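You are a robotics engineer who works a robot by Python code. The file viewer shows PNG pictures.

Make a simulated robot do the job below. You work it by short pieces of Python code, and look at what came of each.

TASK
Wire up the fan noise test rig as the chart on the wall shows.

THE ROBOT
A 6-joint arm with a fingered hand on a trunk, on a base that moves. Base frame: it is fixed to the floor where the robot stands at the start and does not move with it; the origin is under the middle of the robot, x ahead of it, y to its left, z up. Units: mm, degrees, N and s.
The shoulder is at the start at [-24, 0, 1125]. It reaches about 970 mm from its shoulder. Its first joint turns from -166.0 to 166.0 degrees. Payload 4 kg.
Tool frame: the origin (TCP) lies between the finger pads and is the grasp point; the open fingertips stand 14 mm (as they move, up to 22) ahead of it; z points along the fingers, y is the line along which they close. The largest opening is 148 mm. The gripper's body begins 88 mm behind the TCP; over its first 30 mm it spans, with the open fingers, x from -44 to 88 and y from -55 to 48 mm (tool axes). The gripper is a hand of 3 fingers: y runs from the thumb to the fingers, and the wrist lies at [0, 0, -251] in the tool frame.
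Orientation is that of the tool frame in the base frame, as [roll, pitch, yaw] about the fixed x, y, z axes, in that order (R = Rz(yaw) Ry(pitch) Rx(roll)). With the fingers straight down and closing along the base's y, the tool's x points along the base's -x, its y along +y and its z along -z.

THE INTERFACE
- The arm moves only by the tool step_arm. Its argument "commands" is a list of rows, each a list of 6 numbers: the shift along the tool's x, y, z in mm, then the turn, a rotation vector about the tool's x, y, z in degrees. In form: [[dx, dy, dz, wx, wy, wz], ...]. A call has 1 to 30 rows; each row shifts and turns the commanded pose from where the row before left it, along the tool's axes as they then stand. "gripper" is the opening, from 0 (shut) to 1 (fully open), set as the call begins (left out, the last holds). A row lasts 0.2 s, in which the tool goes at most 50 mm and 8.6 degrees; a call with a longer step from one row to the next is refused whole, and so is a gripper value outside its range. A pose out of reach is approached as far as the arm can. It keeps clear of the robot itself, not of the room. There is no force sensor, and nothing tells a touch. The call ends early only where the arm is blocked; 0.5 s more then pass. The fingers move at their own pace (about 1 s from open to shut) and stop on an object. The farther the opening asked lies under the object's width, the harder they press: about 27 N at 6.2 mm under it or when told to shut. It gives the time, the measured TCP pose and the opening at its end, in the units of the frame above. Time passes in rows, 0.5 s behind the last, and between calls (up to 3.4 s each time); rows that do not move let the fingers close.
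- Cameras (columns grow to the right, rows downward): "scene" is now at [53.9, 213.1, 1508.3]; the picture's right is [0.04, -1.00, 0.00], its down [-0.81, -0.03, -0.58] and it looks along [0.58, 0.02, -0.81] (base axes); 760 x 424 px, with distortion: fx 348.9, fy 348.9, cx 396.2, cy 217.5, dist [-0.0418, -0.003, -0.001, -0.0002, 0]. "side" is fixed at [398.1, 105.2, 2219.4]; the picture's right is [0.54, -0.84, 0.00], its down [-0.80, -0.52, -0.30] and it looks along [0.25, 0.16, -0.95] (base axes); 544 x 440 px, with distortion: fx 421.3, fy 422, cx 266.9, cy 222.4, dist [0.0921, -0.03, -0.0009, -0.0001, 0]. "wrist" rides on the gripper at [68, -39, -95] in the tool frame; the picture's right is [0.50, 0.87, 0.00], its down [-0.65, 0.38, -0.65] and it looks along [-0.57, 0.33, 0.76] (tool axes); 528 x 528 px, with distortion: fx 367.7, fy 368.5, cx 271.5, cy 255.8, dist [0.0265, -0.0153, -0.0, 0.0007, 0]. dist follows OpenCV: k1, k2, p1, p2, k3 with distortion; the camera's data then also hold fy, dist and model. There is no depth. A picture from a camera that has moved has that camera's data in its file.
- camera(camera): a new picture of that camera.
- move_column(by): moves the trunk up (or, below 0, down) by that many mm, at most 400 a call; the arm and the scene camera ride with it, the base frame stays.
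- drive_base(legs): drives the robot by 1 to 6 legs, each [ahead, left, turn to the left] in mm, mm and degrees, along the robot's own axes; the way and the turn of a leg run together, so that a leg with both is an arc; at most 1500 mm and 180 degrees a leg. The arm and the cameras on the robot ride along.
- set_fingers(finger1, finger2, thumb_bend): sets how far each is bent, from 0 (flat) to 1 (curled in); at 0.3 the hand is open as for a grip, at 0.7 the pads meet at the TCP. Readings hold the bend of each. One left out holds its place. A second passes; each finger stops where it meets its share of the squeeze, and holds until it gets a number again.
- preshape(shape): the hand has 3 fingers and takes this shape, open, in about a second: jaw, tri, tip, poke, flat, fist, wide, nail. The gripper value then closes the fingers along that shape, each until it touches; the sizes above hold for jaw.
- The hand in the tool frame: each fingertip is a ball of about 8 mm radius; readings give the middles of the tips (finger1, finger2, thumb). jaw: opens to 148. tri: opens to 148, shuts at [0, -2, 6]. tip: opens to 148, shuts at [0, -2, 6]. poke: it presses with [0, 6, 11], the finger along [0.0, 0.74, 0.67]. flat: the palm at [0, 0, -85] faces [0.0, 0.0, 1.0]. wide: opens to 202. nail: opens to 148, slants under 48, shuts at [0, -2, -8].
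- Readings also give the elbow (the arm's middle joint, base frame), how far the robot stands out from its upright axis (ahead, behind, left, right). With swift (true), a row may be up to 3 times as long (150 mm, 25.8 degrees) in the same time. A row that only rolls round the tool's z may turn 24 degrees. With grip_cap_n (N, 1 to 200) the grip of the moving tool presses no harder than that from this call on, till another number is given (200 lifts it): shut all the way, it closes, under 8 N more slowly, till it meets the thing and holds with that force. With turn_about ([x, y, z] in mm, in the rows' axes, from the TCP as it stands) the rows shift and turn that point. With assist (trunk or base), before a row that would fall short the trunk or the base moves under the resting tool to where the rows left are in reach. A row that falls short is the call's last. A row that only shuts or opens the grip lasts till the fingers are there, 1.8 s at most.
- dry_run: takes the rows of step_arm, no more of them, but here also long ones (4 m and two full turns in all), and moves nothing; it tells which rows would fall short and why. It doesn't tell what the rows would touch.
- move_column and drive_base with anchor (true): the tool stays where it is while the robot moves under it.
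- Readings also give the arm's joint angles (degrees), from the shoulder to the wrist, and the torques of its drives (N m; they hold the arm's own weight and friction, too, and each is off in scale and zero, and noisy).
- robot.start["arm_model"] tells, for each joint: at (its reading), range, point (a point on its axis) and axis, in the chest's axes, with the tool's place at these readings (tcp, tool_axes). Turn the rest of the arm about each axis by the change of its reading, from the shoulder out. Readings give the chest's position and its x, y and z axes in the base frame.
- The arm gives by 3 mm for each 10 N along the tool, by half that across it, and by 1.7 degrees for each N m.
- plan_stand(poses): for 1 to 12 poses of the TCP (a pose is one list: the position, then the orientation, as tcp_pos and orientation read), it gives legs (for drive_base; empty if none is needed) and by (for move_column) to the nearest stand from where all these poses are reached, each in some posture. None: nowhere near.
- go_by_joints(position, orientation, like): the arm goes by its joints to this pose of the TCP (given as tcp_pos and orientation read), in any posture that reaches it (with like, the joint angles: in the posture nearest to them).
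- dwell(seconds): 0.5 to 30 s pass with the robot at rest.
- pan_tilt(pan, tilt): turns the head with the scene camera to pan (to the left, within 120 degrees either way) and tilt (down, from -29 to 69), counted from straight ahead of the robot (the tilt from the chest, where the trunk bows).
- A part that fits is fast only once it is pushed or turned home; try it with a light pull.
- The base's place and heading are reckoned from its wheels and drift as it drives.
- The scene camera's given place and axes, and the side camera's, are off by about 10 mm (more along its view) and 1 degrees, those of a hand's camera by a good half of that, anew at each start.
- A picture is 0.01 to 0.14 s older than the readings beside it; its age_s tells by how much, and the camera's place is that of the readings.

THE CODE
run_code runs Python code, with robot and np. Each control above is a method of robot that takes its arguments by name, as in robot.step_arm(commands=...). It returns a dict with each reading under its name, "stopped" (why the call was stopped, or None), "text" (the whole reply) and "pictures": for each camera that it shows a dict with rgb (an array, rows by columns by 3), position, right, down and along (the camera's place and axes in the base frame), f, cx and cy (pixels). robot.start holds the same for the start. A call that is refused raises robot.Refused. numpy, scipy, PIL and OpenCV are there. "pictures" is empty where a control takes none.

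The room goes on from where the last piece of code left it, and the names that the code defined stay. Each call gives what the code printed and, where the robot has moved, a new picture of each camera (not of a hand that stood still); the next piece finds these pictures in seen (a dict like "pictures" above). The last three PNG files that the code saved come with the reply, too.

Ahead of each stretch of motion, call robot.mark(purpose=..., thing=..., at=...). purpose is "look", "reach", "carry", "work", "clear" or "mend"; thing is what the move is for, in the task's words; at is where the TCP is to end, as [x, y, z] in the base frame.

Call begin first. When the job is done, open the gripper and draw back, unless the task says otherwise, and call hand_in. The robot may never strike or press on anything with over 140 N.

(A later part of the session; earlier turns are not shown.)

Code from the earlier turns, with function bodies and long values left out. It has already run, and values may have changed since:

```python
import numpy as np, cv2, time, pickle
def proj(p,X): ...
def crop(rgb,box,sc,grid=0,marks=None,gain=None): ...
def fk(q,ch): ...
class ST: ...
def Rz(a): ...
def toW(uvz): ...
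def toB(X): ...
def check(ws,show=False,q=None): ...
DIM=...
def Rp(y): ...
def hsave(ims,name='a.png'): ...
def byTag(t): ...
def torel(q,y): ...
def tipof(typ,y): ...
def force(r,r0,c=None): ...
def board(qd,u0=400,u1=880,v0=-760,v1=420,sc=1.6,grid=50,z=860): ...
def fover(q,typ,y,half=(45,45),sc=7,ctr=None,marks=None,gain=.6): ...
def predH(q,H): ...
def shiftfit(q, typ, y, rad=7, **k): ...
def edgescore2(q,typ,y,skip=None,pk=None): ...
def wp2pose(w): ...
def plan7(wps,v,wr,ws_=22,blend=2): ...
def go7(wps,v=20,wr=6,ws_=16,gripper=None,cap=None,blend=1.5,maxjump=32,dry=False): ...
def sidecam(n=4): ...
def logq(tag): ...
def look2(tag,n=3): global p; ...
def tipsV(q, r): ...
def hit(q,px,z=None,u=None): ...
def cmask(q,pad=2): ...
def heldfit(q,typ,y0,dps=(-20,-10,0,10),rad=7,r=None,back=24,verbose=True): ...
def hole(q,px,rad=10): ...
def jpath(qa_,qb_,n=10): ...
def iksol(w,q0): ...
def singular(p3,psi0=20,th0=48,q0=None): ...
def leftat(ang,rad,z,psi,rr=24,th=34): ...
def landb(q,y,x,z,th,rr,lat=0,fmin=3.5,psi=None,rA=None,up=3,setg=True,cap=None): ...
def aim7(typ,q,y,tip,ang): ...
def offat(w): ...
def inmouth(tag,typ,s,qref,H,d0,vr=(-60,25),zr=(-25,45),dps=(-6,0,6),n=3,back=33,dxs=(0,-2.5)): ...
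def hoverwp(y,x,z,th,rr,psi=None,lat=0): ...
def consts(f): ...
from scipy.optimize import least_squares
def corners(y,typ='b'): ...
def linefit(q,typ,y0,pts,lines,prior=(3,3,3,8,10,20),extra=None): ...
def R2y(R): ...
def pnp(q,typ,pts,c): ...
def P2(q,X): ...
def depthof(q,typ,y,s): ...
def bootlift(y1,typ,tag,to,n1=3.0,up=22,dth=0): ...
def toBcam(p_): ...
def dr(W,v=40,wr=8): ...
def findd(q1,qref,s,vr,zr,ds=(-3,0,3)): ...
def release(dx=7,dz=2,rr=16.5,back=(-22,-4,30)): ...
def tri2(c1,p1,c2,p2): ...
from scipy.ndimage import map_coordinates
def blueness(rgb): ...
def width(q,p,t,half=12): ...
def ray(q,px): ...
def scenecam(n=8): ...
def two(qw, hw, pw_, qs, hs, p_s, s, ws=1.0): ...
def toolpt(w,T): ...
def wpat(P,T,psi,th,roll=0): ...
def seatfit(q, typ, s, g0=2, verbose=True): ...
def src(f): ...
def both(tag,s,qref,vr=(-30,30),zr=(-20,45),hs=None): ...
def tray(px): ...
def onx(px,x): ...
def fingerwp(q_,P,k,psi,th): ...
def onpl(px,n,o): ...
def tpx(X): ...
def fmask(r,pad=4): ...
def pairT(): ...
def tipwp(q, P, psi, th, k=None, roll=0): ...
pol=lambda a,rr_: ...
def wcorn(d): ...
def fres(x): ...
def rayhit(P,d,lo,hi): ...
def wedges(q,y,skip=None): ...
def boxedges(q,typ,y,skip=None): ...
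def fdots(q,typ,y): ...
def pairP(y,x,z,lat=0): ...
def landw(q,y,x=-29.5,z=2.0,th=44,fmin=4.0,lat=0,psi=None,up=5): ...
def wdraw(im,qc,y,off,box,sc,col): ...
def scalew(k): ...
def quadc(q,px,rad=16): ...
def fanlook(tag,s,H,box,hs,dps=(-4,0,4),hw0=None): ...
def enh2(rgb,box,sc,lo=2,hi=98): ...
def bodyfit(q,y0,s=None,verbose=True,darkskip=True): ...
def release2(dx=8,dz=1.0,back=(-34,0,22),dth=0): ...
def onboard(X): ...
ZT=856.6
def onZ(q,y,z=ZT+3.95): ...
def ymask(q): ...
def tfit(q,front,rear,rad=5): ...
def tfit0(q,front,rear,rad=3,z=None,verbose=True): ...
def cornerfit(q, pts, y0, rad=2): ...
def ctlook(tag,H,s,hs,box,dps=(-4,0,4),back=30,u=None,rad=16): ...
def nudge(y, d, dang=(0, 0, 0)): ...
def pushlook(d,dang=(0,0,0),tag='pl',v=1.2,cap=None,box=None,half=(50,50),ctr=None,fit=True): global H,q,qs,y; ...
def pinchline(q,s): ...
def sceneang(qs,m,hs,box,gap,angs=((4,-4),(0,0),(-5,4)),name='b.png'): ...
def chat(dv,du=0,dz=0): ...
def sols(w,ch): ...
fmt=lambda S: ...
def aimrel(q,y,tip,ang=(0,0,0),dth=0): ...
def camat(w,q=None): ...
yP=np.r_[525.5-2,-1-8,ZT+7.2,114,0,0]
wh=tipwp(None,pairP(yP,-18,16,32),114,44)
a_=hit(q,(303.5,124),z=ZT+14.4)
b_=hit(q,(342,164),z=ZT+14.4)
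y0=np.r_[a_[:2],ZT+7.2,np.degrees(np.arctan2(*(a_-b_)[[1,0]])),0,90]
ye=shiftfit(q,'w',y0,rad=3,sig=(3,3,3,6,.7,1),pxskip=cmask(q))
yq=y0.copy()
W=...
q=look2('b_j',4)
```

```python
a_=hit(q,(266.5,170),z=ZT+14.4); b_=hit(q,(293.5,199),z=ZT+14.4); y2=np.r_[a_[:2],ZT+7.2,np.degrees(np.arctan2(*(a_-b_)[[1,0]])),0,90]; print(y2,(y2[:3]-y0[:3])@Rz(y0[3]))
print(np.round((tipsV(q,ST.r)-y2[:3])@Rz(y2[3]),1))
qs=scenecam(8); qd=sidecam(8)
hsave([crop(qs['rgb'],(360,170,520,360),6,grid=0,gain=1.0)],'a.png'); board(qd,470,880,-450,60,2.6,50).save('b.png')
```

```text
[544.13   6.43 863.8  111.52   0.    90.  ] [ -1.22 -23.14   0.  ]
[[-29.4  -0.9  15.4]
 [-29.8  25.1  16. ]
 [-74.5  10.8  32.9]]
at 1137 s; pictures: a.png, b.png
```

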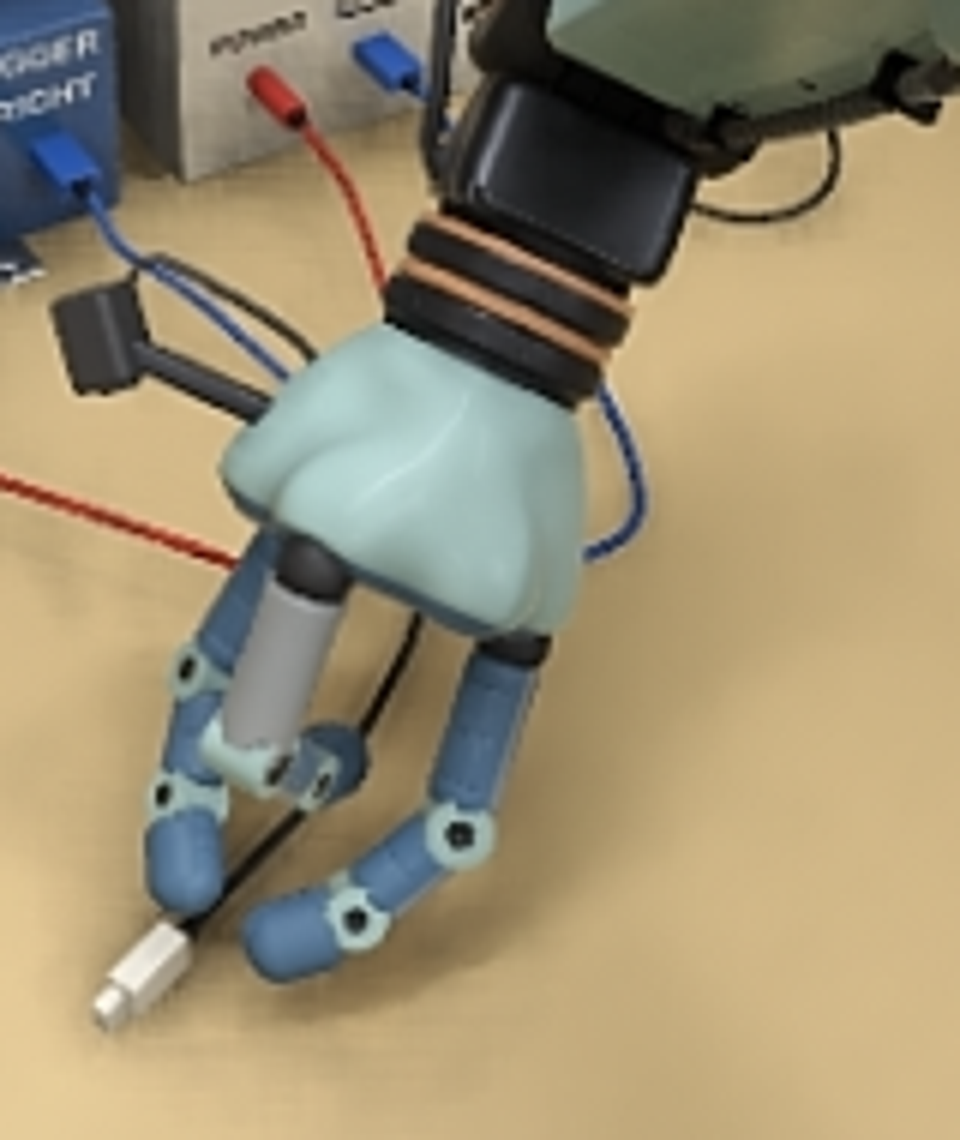

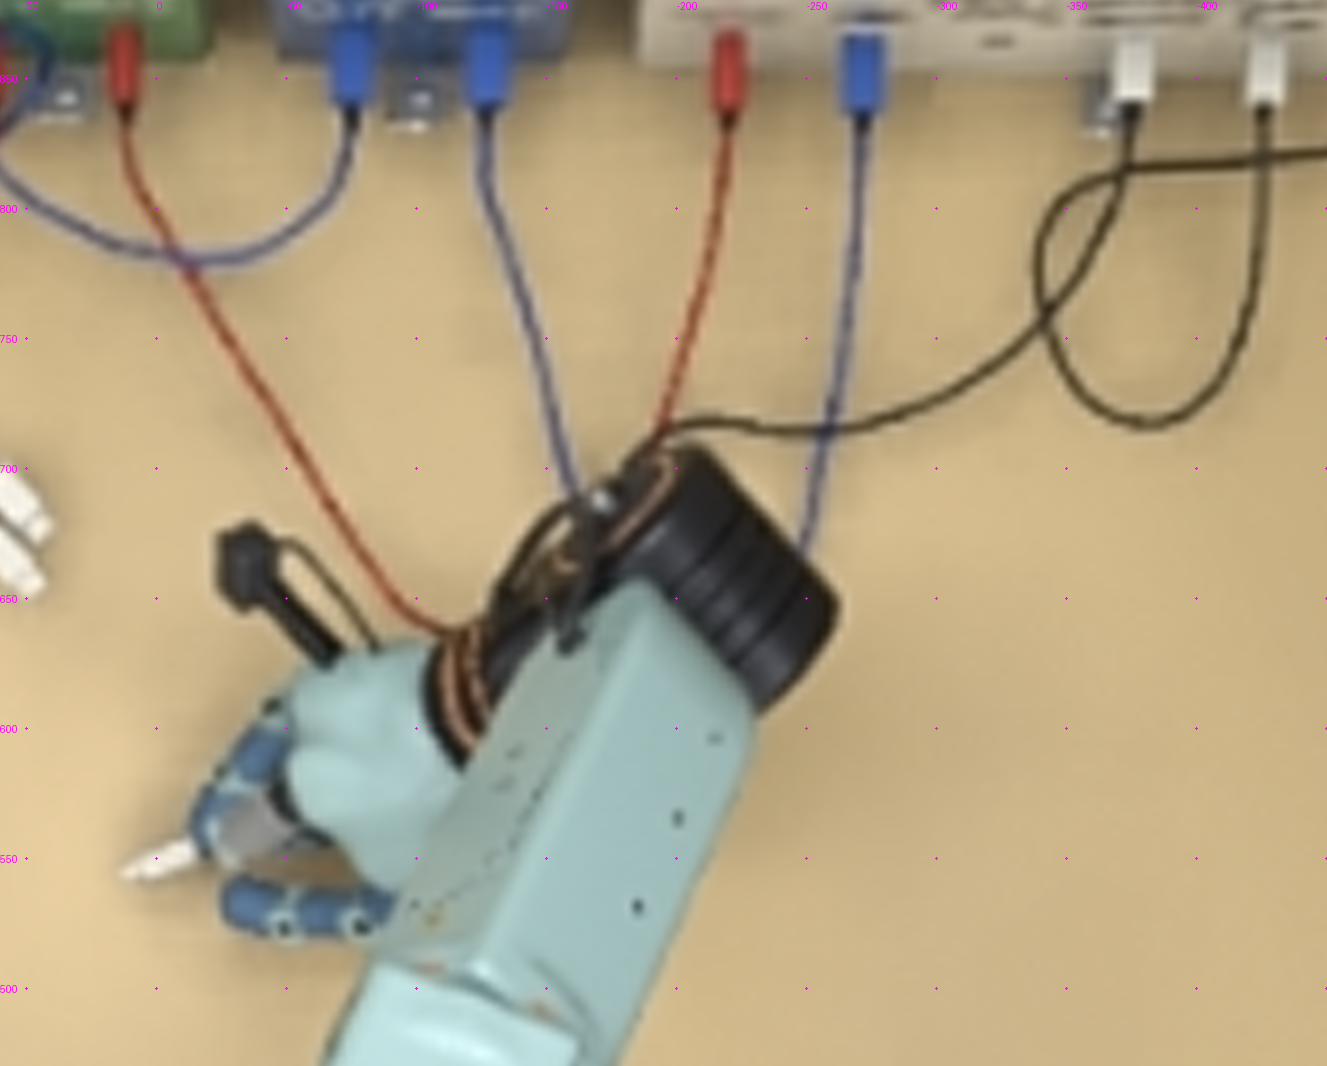

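```python
qsb=toBcam(qs); off=np.array([-1.9,5.1])
side=np.array([(352,225),(349,237),(341,250),(330,257),(318,260),(305,259.5),(297,260),(291,265),(286,274),(280,285),(268,295),(255,304),(245,310)],float)
t=np.linspace(0,len(side)-1,200); SD=np.c_[np.interp(t,range(len(side)),side[:,0]),np.interp(t,range(len(side)),side[:,1])]
for px in [(470,188),(466,207),(455,220),(442,228),(431,233),(427,243),(429,257),(430,272),(423,295),(412,315),(401,334)]:
    best=None
    for z in np.arange(850,960,1.):
        P=hit(qsb,np.array(px)-off,z=z); d=np.linalg.norm(SD-P2(qd,P+[2,7,0]),axis=1).min()
        if best is None or d<best[0]: best=(d,P)
    print(px,np.round(best[1]),round(best[0],1))
```

```text
(470, 188) [ 798. -377.  863.] 0.1
(466, 207) [ 688. -268.  918.] 0.1
(455, 220) [ 694. -249.  887.] 0.1
(442, 228) [ 696. -218.  877.] 0.2
(431, 233) [ 676. -175.  898.] 1.5
(427, 243) [ 685. -175.  864.] 2.5
(429, 257) [ 661. -164.  850.] 1.5
(430, 272) [549. -82. 959.] 0.3
(423, 295) [543. -68. 920.] 0.1
(412, 315) [527. -39. 909.] 0.2
(401, 334) [539. -28. 850.] 3.3
at 1137 s; pictures: none, as the robot has not moved
```

```python
T=np.array([0,4,2.])
sG=np.array([888,-153,988.])
for roll in (90,-90,60,-60):
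    for th in (44,):
        w=wpat(sG+[-29.5,0,0],T,0,th,roll); c=camat(w); p_,R_=wp2pose(w)
        print(roll,np.round(w),'cam',np.round(c['position']),'wrist',np.round(toB(p_-251*R_[:,2])),'sock px',np.round(P2(c,sG)),fmt(sols(w,ST.ch)))
```

```text
90 [ 854. -163.  988.    0.   44.   90.] cam [ 824. -258.  912.] wrist [ 686. -338.  988.] sock px [233. 207.] [[30, 39, 74, -77, -83, -35], [30, 39, 74, 103, 83, 145]]
-90 [ 854. -143.  988.    0.   44.  -90.] cam [ 824.  -48. 1064.] wrist [686.  32. 988.] sock px [233. 207.] [[-8, 27, 96, -120, 66, -128], [-8, 27, 96, 60, -66, 52]]
60 [ 854. -162.  993.    0.   44.   60.] cam [ 824. -282.  974.] wrist [ 686. -313. 1080.] sock px [233. 207.] [[29, 31, 74, -97, -68, -42], [29, 31, 74, 83, 68, 138]]
-60 [ 854. -144.  993.    0.   44.  -60.] cam [ 824. -100. 1106.] wrist [ 686.    7. 1080.] sock px [233. 207.] [[-5, 19, 93, -97, 43, -130], [-5, 19, 93, 83, -43, 50]]
at 1137 s; pictures: none, as the robot has not moved
```

```python
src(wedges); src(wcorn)
qi=logq('b_i'); qb=logq('b_b')
def CX(D):
    L_,W_,H_,Lp,Wp,Hp=D; o={}
    for nm,x,w,h in (('F',0,W_,H_),('R',-L_,W_,H_),('T',Lp,Wp,Hp)):
        for a,sy in (('L',1),('R',-1)):
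            for b,sz in (('t',1),('b',-1)): o[nm+a+b]=np.array([x,sy*w/2,sz*h/2])
    return o
# on edge (roll +90: the plug's left side is up, its top face looks to the right)
obs_i={'TLt':(296,104.3),'TLb':(288.3,115.5),'TRt':(309.5,108),'FLt':(310.5,114.2),'FLb':(296.7,134),'RLb':(334.5,173.8),'RLt':(350.3,154.5),'RRt':(364.5,155),'FRt':(325,115)}
obs_b={'TRt':(314.5,58.7),'TLt':(300.3,81.8),'FRt':(329.5,65.3),'FLt':(308.8,98.3),'RLt':(346.5,133.8),'RRt':(370.5,101),'RRb':(378,101.5)}
D0_=np.array([DIM['w'][k] for k in ('L','W','H','Lp','Wp','Hp')])
def ff(x):
    D=x[:6]; C_=CX(D); out=[]
    for qq,ob,yy in ((qi,obs_i,np.r_[x[6:8],x[12]+D[1]/2,x[8],0,90]),(qb,obs_b,np.r_[x[9:11],x[12]+D[2]/2,x[11],0,0])):
        out+=list((proj(qq,np.array([C_[k] for k in ob])@Rp(yy).T+yy[:3])-np.array(list(ob.values()))).ravel())
    return np.r_[out,(x[12]-ZT)/.3]
o=least_squares(ff,np.r_[D0_,522,-1,112,463,112,-131,ZT]); print(D0_,np.round(o.x,2),np.round(o.fun,1))
```

```text
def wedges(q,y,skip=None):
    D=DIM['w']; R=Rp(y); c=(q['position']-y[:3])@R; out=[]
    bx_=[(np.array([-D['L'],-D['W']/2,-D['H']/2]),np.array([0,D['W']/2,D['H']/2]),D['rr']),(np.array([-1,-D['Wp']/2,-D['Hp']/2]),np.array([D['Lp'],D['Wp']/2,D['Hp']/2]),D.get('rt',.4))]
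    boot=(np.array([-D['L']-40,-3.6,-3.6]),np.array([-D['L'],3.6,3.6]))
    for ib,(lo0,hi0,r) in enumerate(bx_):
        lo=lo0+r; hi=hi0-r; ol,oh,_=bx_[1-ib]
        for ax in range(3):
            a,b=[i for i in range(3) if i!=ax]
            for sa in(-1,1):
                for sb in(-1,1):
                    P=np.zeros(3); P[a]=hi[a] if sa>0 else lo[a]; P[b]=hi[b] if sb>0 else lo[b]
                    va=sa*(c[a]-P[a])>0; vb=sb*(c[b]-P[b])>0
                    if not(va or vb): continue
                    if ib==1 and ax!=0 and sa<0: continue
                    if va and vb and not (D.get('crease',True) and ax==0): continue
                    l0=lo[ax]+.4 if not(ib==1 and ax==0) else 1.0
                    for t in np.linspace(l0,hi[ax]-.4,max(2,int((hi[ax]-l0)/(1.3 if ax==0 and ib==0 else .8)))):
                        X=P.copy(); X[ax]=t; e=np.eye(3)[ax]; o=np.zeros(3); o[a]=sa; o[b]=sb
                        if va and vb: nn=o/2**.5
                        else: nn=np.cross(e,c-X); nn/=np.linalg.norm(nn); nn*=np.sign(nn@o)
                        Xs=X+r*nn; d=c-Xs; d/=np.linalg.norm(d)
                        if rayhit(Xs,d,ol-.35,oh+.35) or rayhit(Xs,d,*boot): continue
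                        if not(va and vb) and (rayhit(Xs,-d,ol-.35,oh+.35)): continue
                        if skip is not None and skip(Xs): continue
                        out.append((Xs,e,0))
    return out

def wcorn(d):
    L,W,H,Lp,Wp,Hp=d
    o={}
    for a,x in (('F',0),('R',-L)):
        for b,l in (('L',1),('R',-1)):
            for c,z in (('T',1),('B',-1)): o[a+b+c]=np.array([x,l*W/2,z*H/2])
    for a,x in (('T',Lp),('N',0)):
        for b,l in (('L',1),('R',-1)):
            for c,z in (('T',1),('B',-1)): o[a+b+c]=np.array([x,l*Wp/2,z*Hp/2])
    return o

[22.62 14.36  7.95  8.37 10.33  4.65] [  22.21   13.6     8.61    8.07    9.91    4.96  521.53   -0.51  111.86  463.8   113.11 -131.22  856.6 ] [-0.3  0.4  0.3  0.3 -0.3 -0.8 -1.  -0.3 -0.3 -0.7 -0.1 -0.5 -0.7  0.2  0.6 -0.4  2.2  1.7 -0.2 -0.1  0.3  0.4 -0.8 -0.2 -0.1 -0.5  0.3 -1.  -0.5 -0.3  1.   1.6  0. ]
at 1137 s; pictures: none, as the robot has not moved
```

```python
def eobs(q,y,k=1.5):
    f=cv2.GaussianBlur(q['rgb'].astype(np.float32)**.8,(0,0),.6); E=wedges(q,y); X=np.array([e[0] for e in E]); T_=np.array([e[1] for e in E]); R=Rp(y)
    U=proj(q,X@R.T+y[:3]); t=proj(q,(X+T_*.5)@R.T+y[:3])-U; t/=np.linalg.norm(t,axis=1)[:,None]; n=np.c_[-t[:,1],t[:,0]]
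    ss=np.arange(-k-1,k+1.01,.25); G_=U[:,None]+ss[None,:,None]*n[:,None]
    V_=np.stack([map_coordinates(f[...,c_],[G_[...,1],G_[...,0]],order=1) for c_ in range(3)],-1); g=np.linalg.norm(V_[:,8:]-V_[:,:-8],axis=2); s2=ss[4:-4]
    i=(g*np.exp(-.5*(s2/(k*1.2))**2)).argmax(1); gm=g[np.arange(len(i)),i]; ok=(i>0)&(i<len(s2)-1)&(gm>5)&~cmask(q)(U)
    return X[ok],(U+s2[i][:,None]*n)[ok],n[ok]
KEYS=('L','W','H','Lp','Wp','Hp'); DW0=dict(DIM['w'])
qj=logq('b_j'); ql=logq('e_l'); qk=logq('e_m')
sets=[(qi,np.r_[521.5,-.5,ZT+6.9,111.9,0,90]),(qj,np.r_[y2[:2],ZT+6.9,111.5,0,90]),(qb,np.r_[463.8,113.1,ZT+4.2,-131.2,0,0]),(qb,np.r_[499,81.8,ZT+4.1,-131.4,0,0]),(ql,np.r_[800.9,-582.8,ZT+4.1,7.4,0,0])]
Dn=np.array([22.3,13.9,8.5,8.2,10.1,4.9]); Y_=[s_[1].copy() for s_ in sets]
for it in range(5):
    DIM['w'].update(dict(zip(KEYS,Dn))); OB=[eobs(s_[0],y_,[3,2.5,2,1.5,1.5][it]) for s_,y_ in zip(sets,Y_)]; Dc=Dn.copy()
    def ff(x):
        out=[]; D=x[:6]
        for i,((qq,y00),(X_,Ut,n)) in enumerate(zip(sets,OB)):
            yy=x[6+6*i:12+6*i]; sc=np.where((X_[:,0]>.3)[:,None],D[3:]/Dc[3:],D[:3]/Dc[:3])
            out+=list(((proj(qq,(X_*sc)@Rp(yy).T+yy[:3])-Ut)*n).sum(1)/.5)+[(yy[2]-ZT-(D[1] if y00[5] else D[2])/2)/.5,yy[4]/.5,(yy[5]-y00[5])/.5]
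        return np.array(out)
    o=least_squares(ff,np.r_[Dn,np.ravel(Y_)],loss='soft_l1'); Dn=o.x[:6]; Y_=list(o.x[6:].reshape(-1,6)); print(np.round(Dn,2),np.median(np.abs(o.fun))*.5,len(o.fun))
print(np.round(Y_,1)); DIM['w'].update(dict(zip(KEYS,Dn)))
hsave([fover(s_[0],'w',y_,half=(45,45),sc=5,gain=.9) for s_,y_ in list(zip(sets,Y_))[:4]],'a.png')
```

```text
[21.64 14.03  9.09  8.24  9.95  5.03] 0.1655949991235473 423
[21.38 13.95  9.15  8.25 10.    5.05] 0.14955375154183 425
[21.53 13.94  9.16  8.2  10.03  5.06] 0.13908620540505595 409
[21.56 13.94  9.15  8.21 10.03  5.03] 0.10126396828718597 428
[21.54 13.94  9.15  8.2  10.01  5.05] 0.06317872144129479 430
[[ 521.7   -0.5  863.6  112.1   -0.1   89.5]
 [ 543.8    6.8  863.6  110.5   -0.1   89.8]
 [ 464.   112.4  860.3 -131.6   -0.1    9.4]
 [ 498.9   82.3  861.2 -131.2   -0.1    3.1]
 [ 799.7 -583.8  862.     7.     0.2    1.7]]
at 1137 s; pictures: a.png
```

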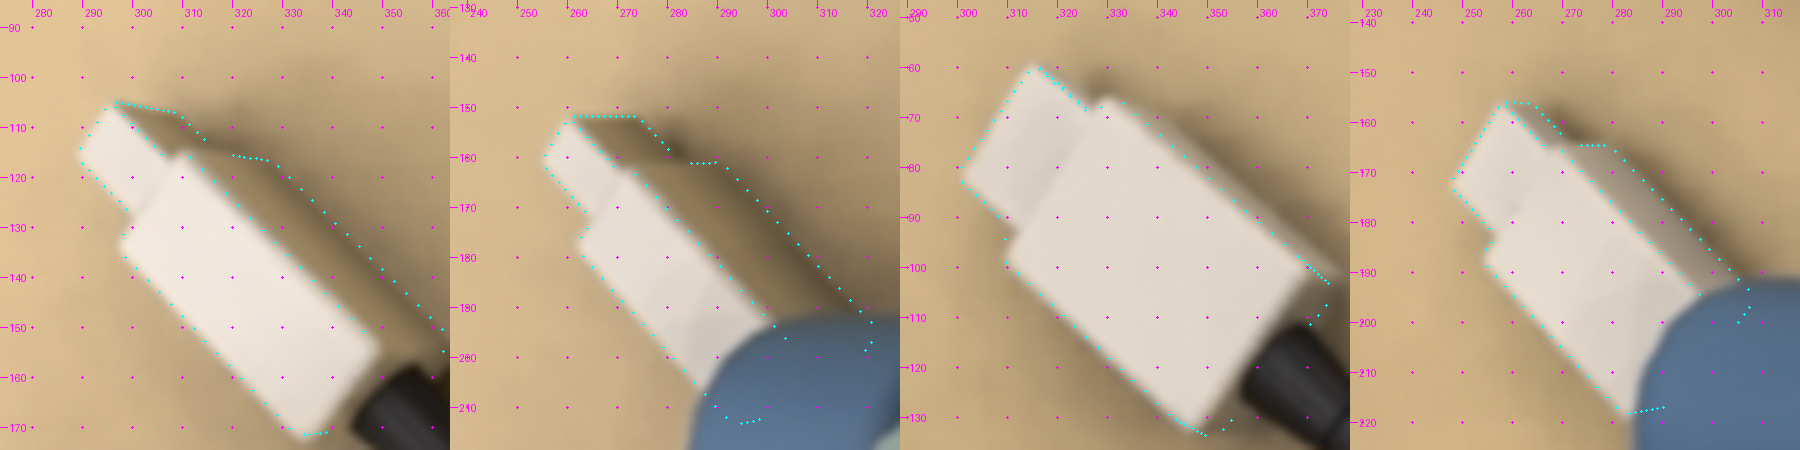

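```python
DW1=dict(DIM['w']); DW1.update(L=21.9,W=14.0,H=9.05,Lp=8.2,Wp=10.0,Hp=5.0)
tests={'e_t':([832.64,-419.71,897.62,-1.38,1.64,.52],[853.7,-418.6,897.4]),'e_u':([843.62,-417.47,896.44,1.45,-1.86,2.31],[853.7,-418.81,897.23]),'b_f':([836.46,-371.19,898.51,-1.74,1.88,-.7],[852.7,-368.8,896.7]),'b_g':([841.47,-369.56,897.56,-1.55,2.2,-.38],[852.7,-369.7,897.7]),'b_c':([499.03,81.55,882.87,-129.31,-4.32,-.28],[0,0,0]),'lw2':([500.14,82.19,860,-129.9,0,0],[0,0,0])}
for k,(yy,ss_) in tests.items():
    qq=logq(k); rr=byTag(k)['r']
    for D in (DW0,DW1):
        DIM['w'].update(D); y_=shiftfit(qq,'w',np.array(yy),rad=2,sig=(4,4,4,8,10,4),ks=(2.5,2,1.5,1.2),pxskip=cmask(qq),verbose=False)
        print(k,np.round(y_,1),np.round(tipof('w',y_)-ss_,1),'%.1f'%edgescore2(qq,'w',y_,None,cmask(qq)),np.round((tipsV(qq,rr)[:2]-y_[:3])@Rp(y_),1).tolist())
```

```text
e_t [ 832.7 -419.7  897.6   -0.8    0.8    0.5] [-12.6  -1.2   0.3] 39.2 [[-29.1, -5.7, -1.5], [-31.5, 7.7, 2.7]]
e_t [ 833.7 -418.8  896.3   -1.6    2.5    3. ] [-11.8  -0.4  -0.7] 39.9 [[-29.9, -7.1, 1.0], [-32.4, 6.4, 4.7]]
e_u [ 843.4 -417.7  896.7    2.2   -2.7    2.1] [-1.9  1.4 -0.9] 41.6 [[-30.6, -6.0, -1.4], [-32.6, 7.6, 2.4]]
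e_u [ 843.5 -417.6  896.4   -0.3    0.4    4.3] [-2.   1.2 -0.8] 41.7 [[-30.4, -7.3, 0.9], [-32.7, 6.3, 4.3]]
b_f [ 836.3 -371.4  898.8   -0.9    0.8   -1. ] [-8.  -2.7  2.2] 36.9 [[-28.6, -5.7, 1.8], [-29.3, 8.0, 3.3]]
b_f [ 837.4 -369.8  896.6   -1.6    1.9    2.1] [-7.1 -1.3  0.2] 36.5 [[-29.5, -7.4, 5.0], [-30.3, 6.4, 5.7]]
b_g [ 841.3 -370.   898.1   -0.7    1.1   -0.9] [-3.1 -0.4  0.5] 35.5 [[-28.4, -5.7, 1.3], [-29.4, 8.0, 2.8]]
b_g [ 842.4 -368.   895.5   -1.6    2.7    2.6] [-2.1  1.5 -1.8] 34.7 [[-29.3, -7.9, 5.2], [-30.4, 5.8, 5.9]]
b_c [ 499.    81.4  882.8 -129.5   -4.1   -0.2] [493.7  75.  882.2] 33.6 [[-32.0, -8.6, 3.0], [-31.1, 7.6, 3.8]]
b_c [ 499.1   80.7  881.8 -129.8   -3.3    2.1] [493.8  74.4 881.3] 33.5 [[-32.6, -9.1, 4.7], [-31.7, 7.1, 4.9]]
lw2 [ 500.1   82.7  859.7 -128.5   -4.2    0.5] [494.9  76.2 859.1] 39.0 [[-29.7, -11.4, 1.6], [-28.6, 13.7, 1.0]]
lw2 [ 500.1   82.2  859.  -130.    -1.6    2.7] [494.9  75.9 858.7] 40.0 [[-29.7, -12.3, 4.2], [-29.3, 12.8, 2.5]]
at 1137 s; pictures: none, as the robot has not moved
```

```python
DIM['w'].update(DW1); y=Y_[1].copy(); y[5]=90
w5=tipwp(q,pairP(y,-29.3,0.8),y[3],46); robot.mark(purpose='reach',thing=ST.thing,at=list(np.round(toW(w5[:3]),0)))
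r=go7([w5+[0,0,13,0,0,0],w5+[0,0,7,0,0,0]],v=5,wr=3); rA=r
q=look2('b_k',4); y1=shiftfit(q,'w',y,rad=4,sig=(3,3,2,5,.7,1),pxskip=cmask(q))
def relL(q,y):
    T_=(tipsV(q,ST.r)-y[:3])@Rp(np.r_[y[:5],0]); print('tips (level frame)',np.round(T_,1).tolist()); return T_
relL(q,y1); hsave([fover(q,'w',y1,half=(70,60),sc=7,ctr=np.array([270,215]),gain=.9)],'a.png')
```

```text
t 1138.4 5 rows; at [558.63 -31.19 891.31 110.48  46.     0.  ] -120.00000000000003 err [ 0.05 -0.25 -1.65 -0.26 -0.    0.1 ] q [20.1, 16.1, 0.0, 102.8, -143.8, -86.3, -147.7]
flat [544.31   6.81 861.84 112.55  -2.92  89.6 ] +- [0.61 0.29 0.73 0.6  0.89 0.46] n 77 med 0.05
tips (level frame) [[-30.9, -12.7, 7.2], [-30.1, 13.2, 7.9], [-76.7, 1.3, 21.0]]
at 1138 s; pictures: scene, wrist, side, a.png
```

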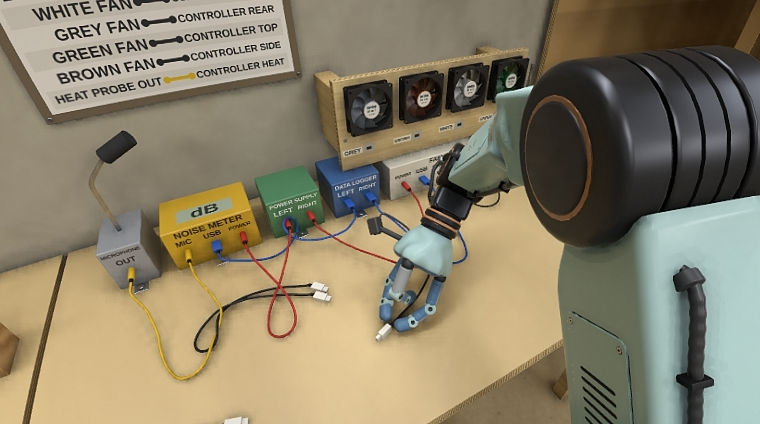

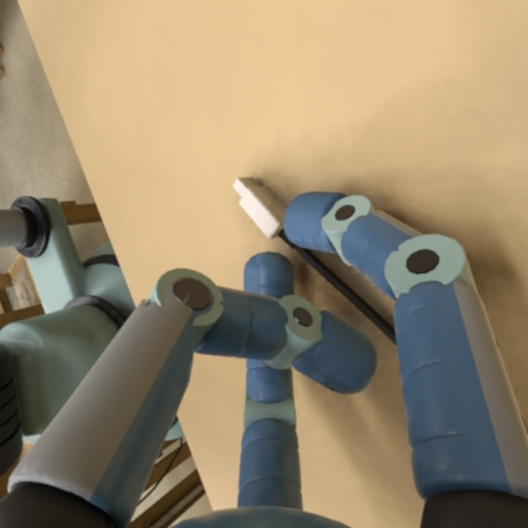

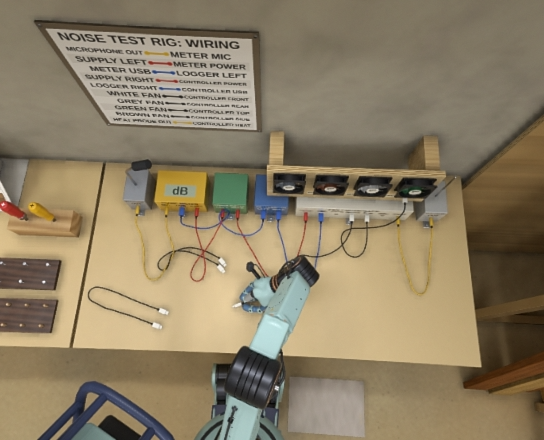

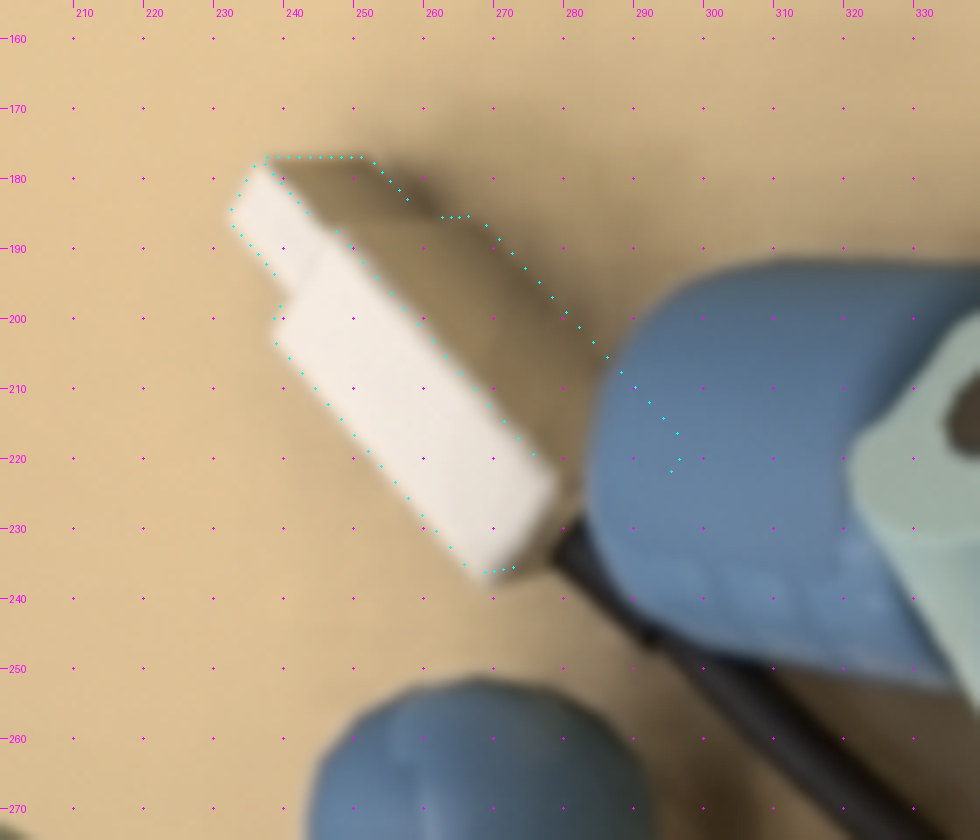

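```python
d=Rz(y1[3])@[2.0,-0.2,0]
r=go7([ST.w+[d[0],d[1],-8.3,0.5,0,0]],v=3.5); print(force(r,rA)[0],r['fingertips'][:2])
q=look2('b_l',3); y1=shiftfit(q,'w',np.r_[y1[:3],y1[3]-1,0,90],rad=4,sig=(3,3,2,5,.3,1),pxskip=cmask(q)); T_=relL(q,y1); H=torel(q,y1)
if abs(T_[:2,0].mean()+28.8)<2 and abs(T_[:2,1].mean())<2 and T_[:2,2].mean()<2.5:
    r=bootlift(y1,'w','b',(850,-143,988),up=22)
    q=look2('b_m',4); y=heldfit(q,'w',predH(q,H),dps=(-12,-6,0,6),rad=7,back=29); relL(q,y)
    hsave([fover(q,'w',y,half=(70,70),sc=7,ctr=np.array([270,215]),gain=.9)],'a.png')
```

```text
t 1139.7 4 rows; at [558.05 -29.27 883.01 110.98  46.     0.  ] -120.00000000000003 err [ 0.32 -0.21  0.15 -0.16  0.   -0.1 ] q [19.7, 16.8, 0.0, 103.2, -143.9, -85.4, -148.4]
[-0.31  0.86 -3.23] [[13.2, 7.4, 5.2], [-13.1, 6.9, 6.1]]
flat [543.46   5.99 863.41 111.23  -0.12  89.75] +- [0.54 0.26 0.61 0.35 0.32 0.45] n 74 med 0.09
tips (level frame) [[-28.4, -14.1, -0.1], [-27.2, 12.2, -0.4], [-73.9, -0.9, 14.9]]
[[8.9, 4.6, 3.4], [-8.8, 4.0, 3.4], [-0.3, 27.8, -41.0]]
t 1142.2 5 rows; at [558.05 -29.27 886.01 110.98  46.     0.  ] -120.00000000000003 err [-0.19 -1.65  0.15 -0.16 -0.   -0.1 ] q [19.7, 16.5, 0.0, 103.2, -143.9, -85.6, -148.2]
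[[8.9, 4.6, 3.4], [-9.0, 3.2, 3.1], [-0.1, 26.6, -40.9]]
t 1143.3 5 rows; at [558.05 -29.27 891.01 110.98  46.     0.  ] -120.00000000000003 err [-0.85  0.37 -0.65 -0.16 -0.   -0.1 ] q [19.7, 16.1, 0.0, 103.0, -144.0, -86.1, -147.9]
[[8.9, 4.6, 3.4], [-9.0, 3.2, 3.1], [-0.1, 26.6, -40.9]]
t 1144.6 5 rows; at [558.05 -29.27 905.01 110.98  46.     0.  ] -120.00000000000003 err [-0.21 -0.71 -0.25 -0.16  0.   -0.1 ] q [19.9, 15.0, 0.0, 102.0, -144.1, -87.9, -146.8]
[[8.9, 4.6, 3.4], [-9.0, 3.2, 3.1], [-0.1, 26.6, -40.9]]
flat [545.55   6.02 886.95 109.15  -3.22  88.91] +- [0.41 0.19 0.47 0.51 0.68 0.45] n 78 med 0.07
score 44.5 [[-26.8, 0.4, 9.1], [-26.6, 2.0, -8.8], [-75.0, 12.8, 1.7]] th_eff 49.2
tips (level frame) [[-26.8, -9.1, 0.6], [-26.6, 8.8, 1.8], [-75.0, -1.5, 12.8]]
at 1145 s; pictures: scene, wrist, side, a.png
```

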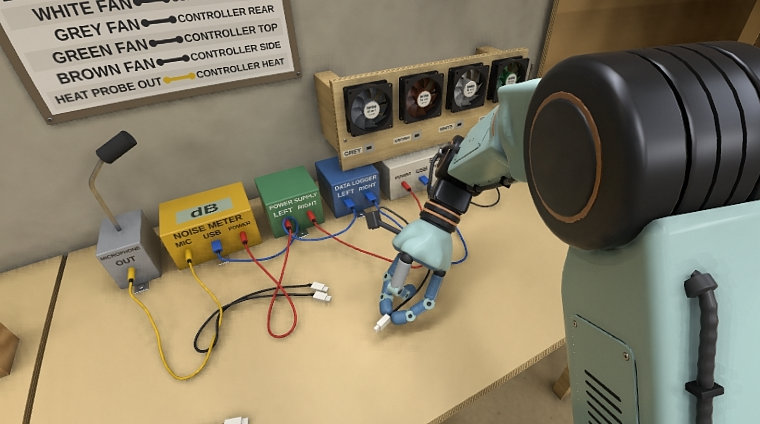

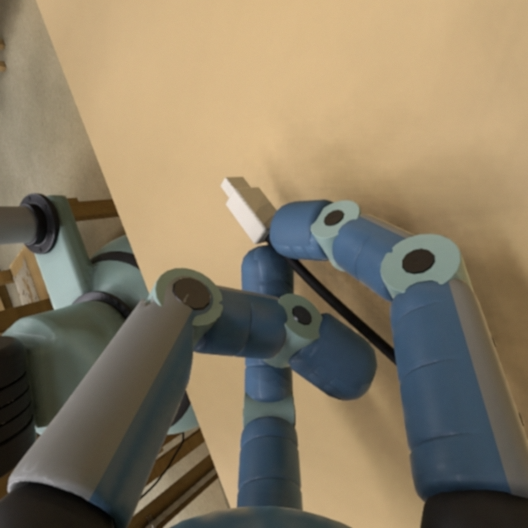

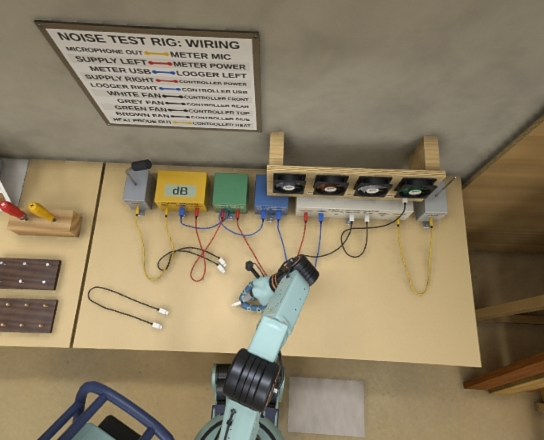

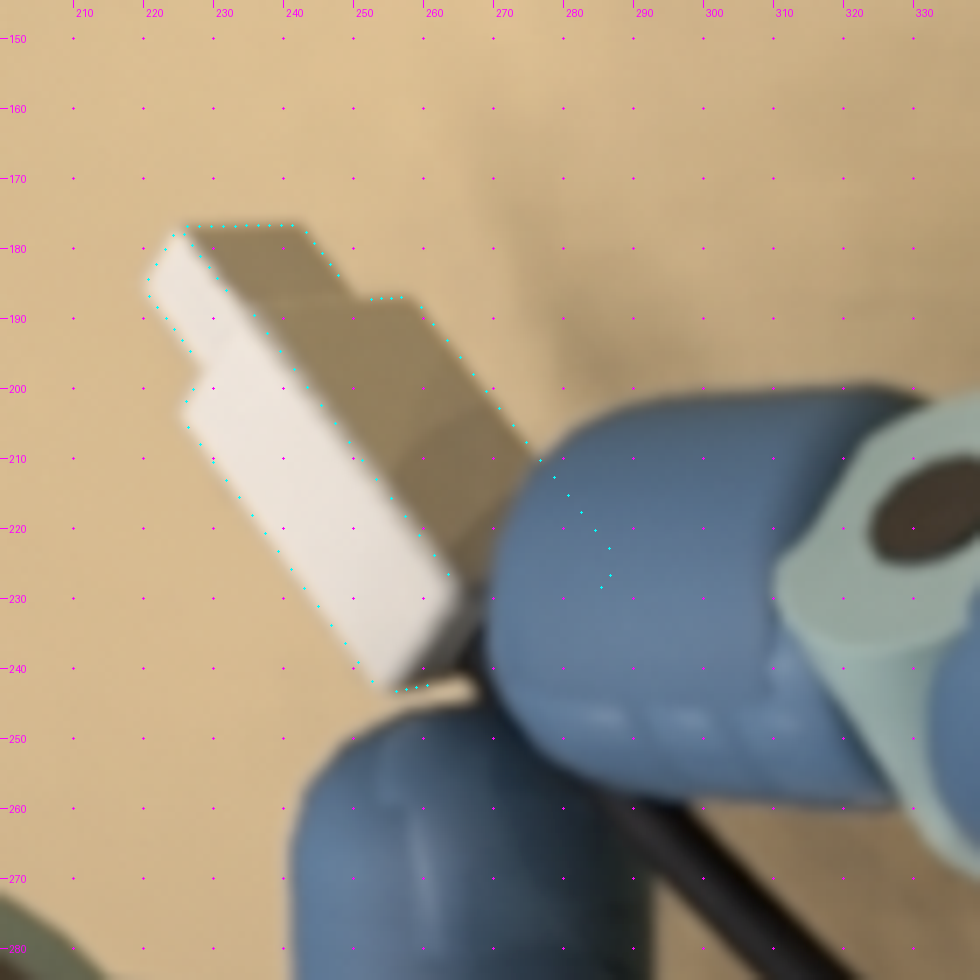

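```python
H=torel(q,y)
wE=wpat(sG+[-26.7-8.2-38,0,0],pairT(),2,49,-89); print(wE)
qE=[s_ for s_ in sols(wE,ST.ch) if s_[5]>0 and s_[4]<0][0]; print(qE)
wa=np.array([620,-75,985,62,47,-5.]); qa=iksol(wa,ST.q)[0]; print(qa)
J_=jpath(qa,qE,8); print(np.round(J_,0))
W=[[570,-35,940,102,46,0]]+[list(w) for w in J_]
go7(W,v=14,wr=5,dry=True); P=dr(W,14,5)
```

```text
[ 808.81 -142.89  988.23    2.     49.    -89.  ]
[  -5.97   19.09    0.    111.14 -130.43   64.01 -117.64]
[  30.62    0.19    0.    111.34 -121.59  -70.81 -123.32]
[[ 620.  -75.  985.   62.   47.   -5.]
 [ 662.  -98.  945.   57.   39.  -12.]
 [ 700. -122.  917.   52.   32.  -20.]
 [ 733. -144.  900.   49.   26.  -30.]
 [ 762. -162.  896.   47.   21.  -41.]
 [ 785. -173.  905.   46.   16.  -52.]
 [ 802. -174.  925.   45.   12.  -64.]
 [ 810. -164.  953.   44.   10.  -76.]
 [ 809. -143.  988.    2.   49.  -89.]]
dry 45 0.0 7.0 [[20, 14, 102, -143, -88, -145], [26, 8, 105, -133, -84, -135], [31, 1, 111, -122, -72, -124], [26, 3, 111, -123, -53, -123], [19, 6, 111, -124, -29, -122], [11, 10, 111, -128, 3, -119], [1, 15, 111, -129, 36, -119], [-3, 17, 112, -130, 52, -116], [-5, 18, 112, -131, 60, -115]] [  -6.   19.    0.  111. -130.   64. -118.]
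29 [0. 7.] q1 min -6.0 every row is in reach
at 1145 s; pictures: scene, wrist, side
```

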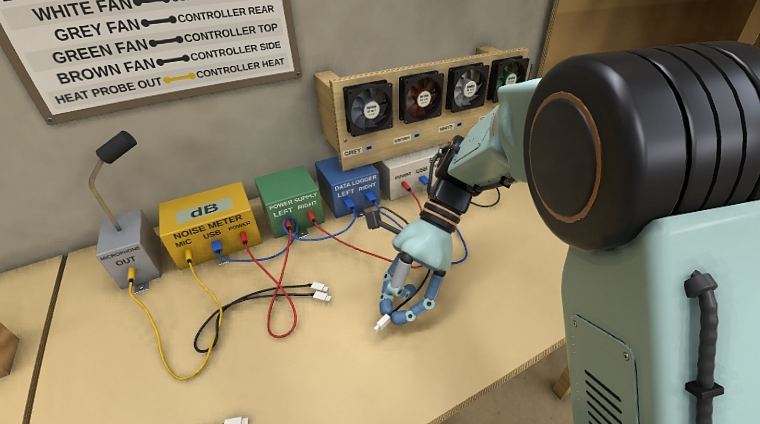

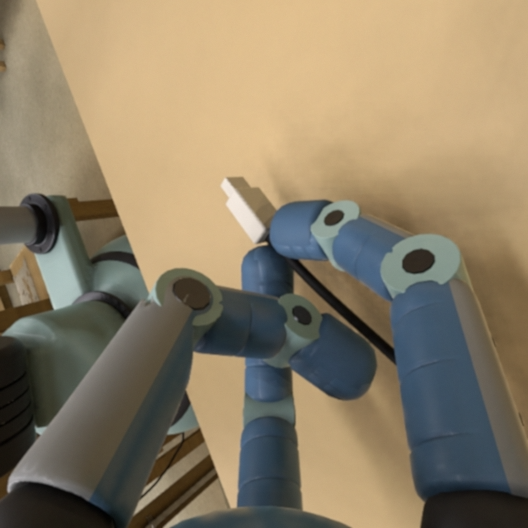

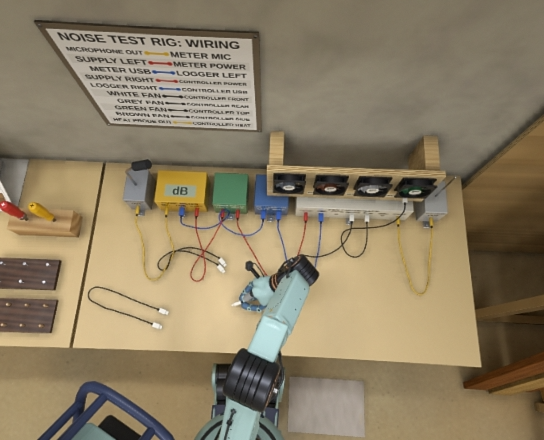

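```python
def to7(p_,R_,sp0):
    z=Rz(-ST.ang)@R_[:,2]; psi=np.degrees(np.arctan2(z[1],z[0])); th=np.degrees(np.arccos(-z[2]))
    p0,R0=wp2pose(np.r_[0,0,0,psi,th,0,0]); M=R0.T@R_; sp=np.degrees(np.arctan2(M[1,0],M[0,0])); sp+=360*np.round((sp0-sp)/360)
    w=np.r_[0,0,0,psi,th,0,sp]; w[:3]=toB(p_)-toB(wp2pose(w)[0]); return w
def hybrid(qa,qb,pts,n=10,sp0=-120):
    pts=np.array(pts,float); out=[]; qq=np.array(qa,float); t=np.linspace(0,1,len(pts))
    for f_ in np.linspace(0,1,n+1):
        P_=np.array([np.interp(f_,t,pts[:,k]) for k in range(3)]); qw=np.array(qa)[4:]*(1-f_)+np.array(qb)[4:]*f_
        mk=lambda x:np.r_[x[0],x[1],0,x[2],qw]
        x=least_squares(lambda x:to7(*fk(mk(x),ST.ch)[:2],sp0)[:3]-P_,qq[[0,1,3]]).x; qq=mk(x); w=to7(*fk(qq,ST.ch)[:2],sp0); sp0=w[6]; out.append(w)
    return np.array(out)
print(to7(*wp2pose(ST.w),-120),ST.w)
wE7=to7(*wp2pose(wE),-210); print(wE7)
Wh=hybrid(qa,qE,[wa[:3],[690,-120,1005],[755,-140,1000],wE7[:3]],12); print(np.round(Wh))
W=[[570,-35,940,102,46,0,-120]]+[list(w) for w in Wh]
go7(W,v=14,wr=6,dry=True); P=dr(W,14,6)
```

```text
[ 558.05  -29.27  905.01  110.98   46.      0.   -120.  ] [558.05 -29.27 905.01 110.98  46.     0.  ]
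[ 808.81 -142.89  988.23  -39.     89.34    0.   -209.25]
[[ 620.  -75.  985.   57.   47.    0. -127.]
 [ 638.  -86.  990.   44.   43.    0. -139.]
 [ 655.  -97.  995.   30.   42.    0. -152.]
 [ 672. -109. 1000.   17.   44.    0. -164.]
 [ 690. -120. 1005.    6.   46.    0. -173.]
 [ 706. -125. 1004.   -3.   49.    0. -181.]
 [ 723. -130. 1002.  -10.   53.    0. -187.]
 [ 739. -135. 1001.  -17.   58.    0. -193.]
 [ 755. -140. 1000.  -22.   63.    0. -197.]
 [ 768. -141.  997.  -27.   69.    0. -201.]
 [ 782. -141.  994.  -31.   75.    0. -205.]
 [ 795. -142.  991.  -35.   82.    0. -207.]
 [ 809. -143.  988.  -39.   89.    0. -209.]]
dry 31 0.1 53.1 [[20, 14, 102, -143, -88, -145], [24, 10, 102, -138, -88, -138], [28, 6, 106, -130, -82, -132], [30, 1, 110, -123, -73, -125], [29, -3, 113, -122, -60, -123], [25, -7, 115, -123, -46, -123], [20, -8, 116, -124, -30, -122], [12, -7, 118, -124, -8, -122], [4, -1, 118, -128, 17, -119], [-3, 8, 116, -129, 44, -118], [-6, 19, 111, -130, 64, -118]] [  -6.   19.    0.  111. -130.   64. -118.]
28 [ 0.2 53.5] q1 min -6.0 every row is in reach
at 1145 s; pictures: scene, wrist, side
```

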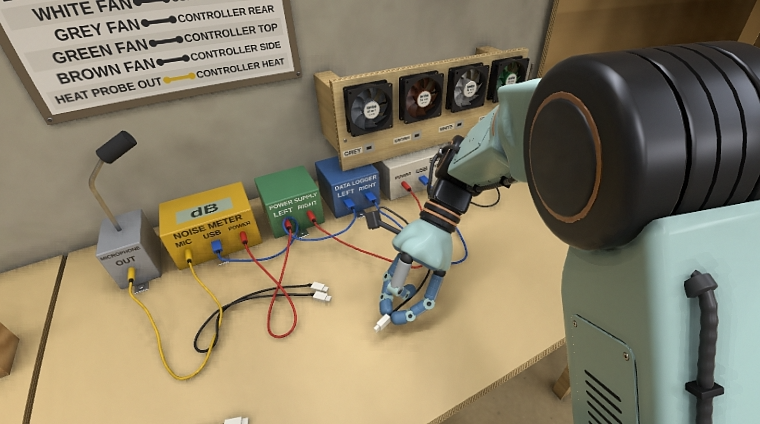

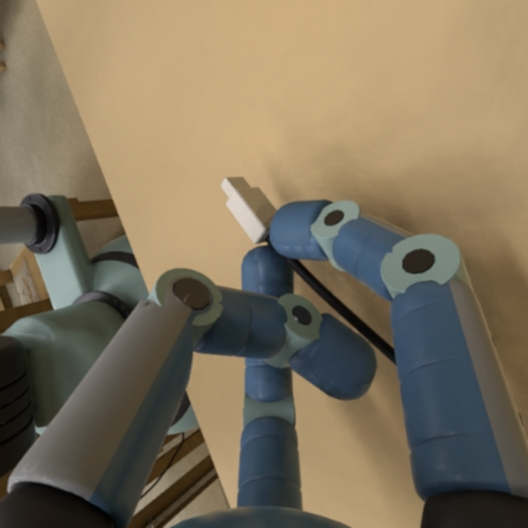

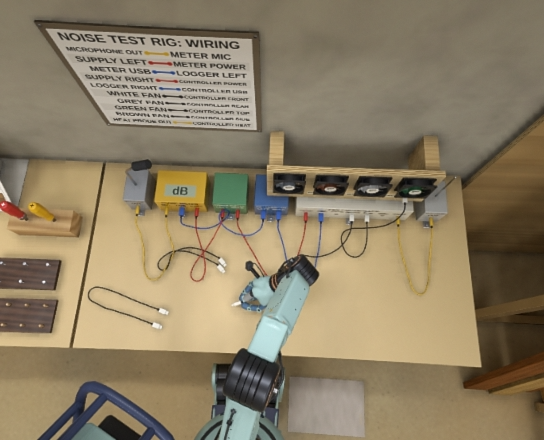

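```python
best=None
for v_ in (14.6,15,15.4,15.8,16.3):
    for wr_ in (6,6.5,7):
        P=plan7(W,v_,wr_,16,1.5); c=check(P)
        if len(P)<=30 and (best is None or c[1]<best[0]): best=(c[1],v_,wr_,len(P))
print(best)
r=go7(W,v=best[1],wr=best[2]); print(ST.spin,ST.w)
q=look2('b_n',4); y=heldfit(q,'w',predH(q,H),dps=(0,),rad=7,back=29)
qs=scenecam(6)
hsave([fover(q,'w',y,half=(80,100),sc=5,ctr=np.array([230,170]),gain=.9),crop(qs['rgb'],(330,110,430,210),10,grid=10,gain=1.0)],'a.png')
```

```text
(np.float64(9.682355922772015), 16.3, 6.5, 29)
t 1150.9 29 rows; at [ 808.81 -142.89  988.23  -39.     89.34    0.  ] -209.24759758411633 err [-1.09 -1.2  -0.32 -0.07 -0.1  -0.27] q [-6.0, 19.1, 0.0, 111.2, -130.2, 64.0, -118.0]
-209.24759758411633 [ 808.81 -142.89  988.23  -39.     89.34    0.  ]
flat [ 843.3  -150.9   991.33   -2.36    1.27    1.53] +- [0.69 0.75 0.57 1.74 1.43 0.7 ] n 55 med 0.22
score 27.7 [[-21.6, -7.8, 6.0], [-22.4, -7.0, -11.1], [-70.5, 1.0, -1.7]] th_eff 88.1
at 1151 s; pictures: scene, wrist, side, a.png
```

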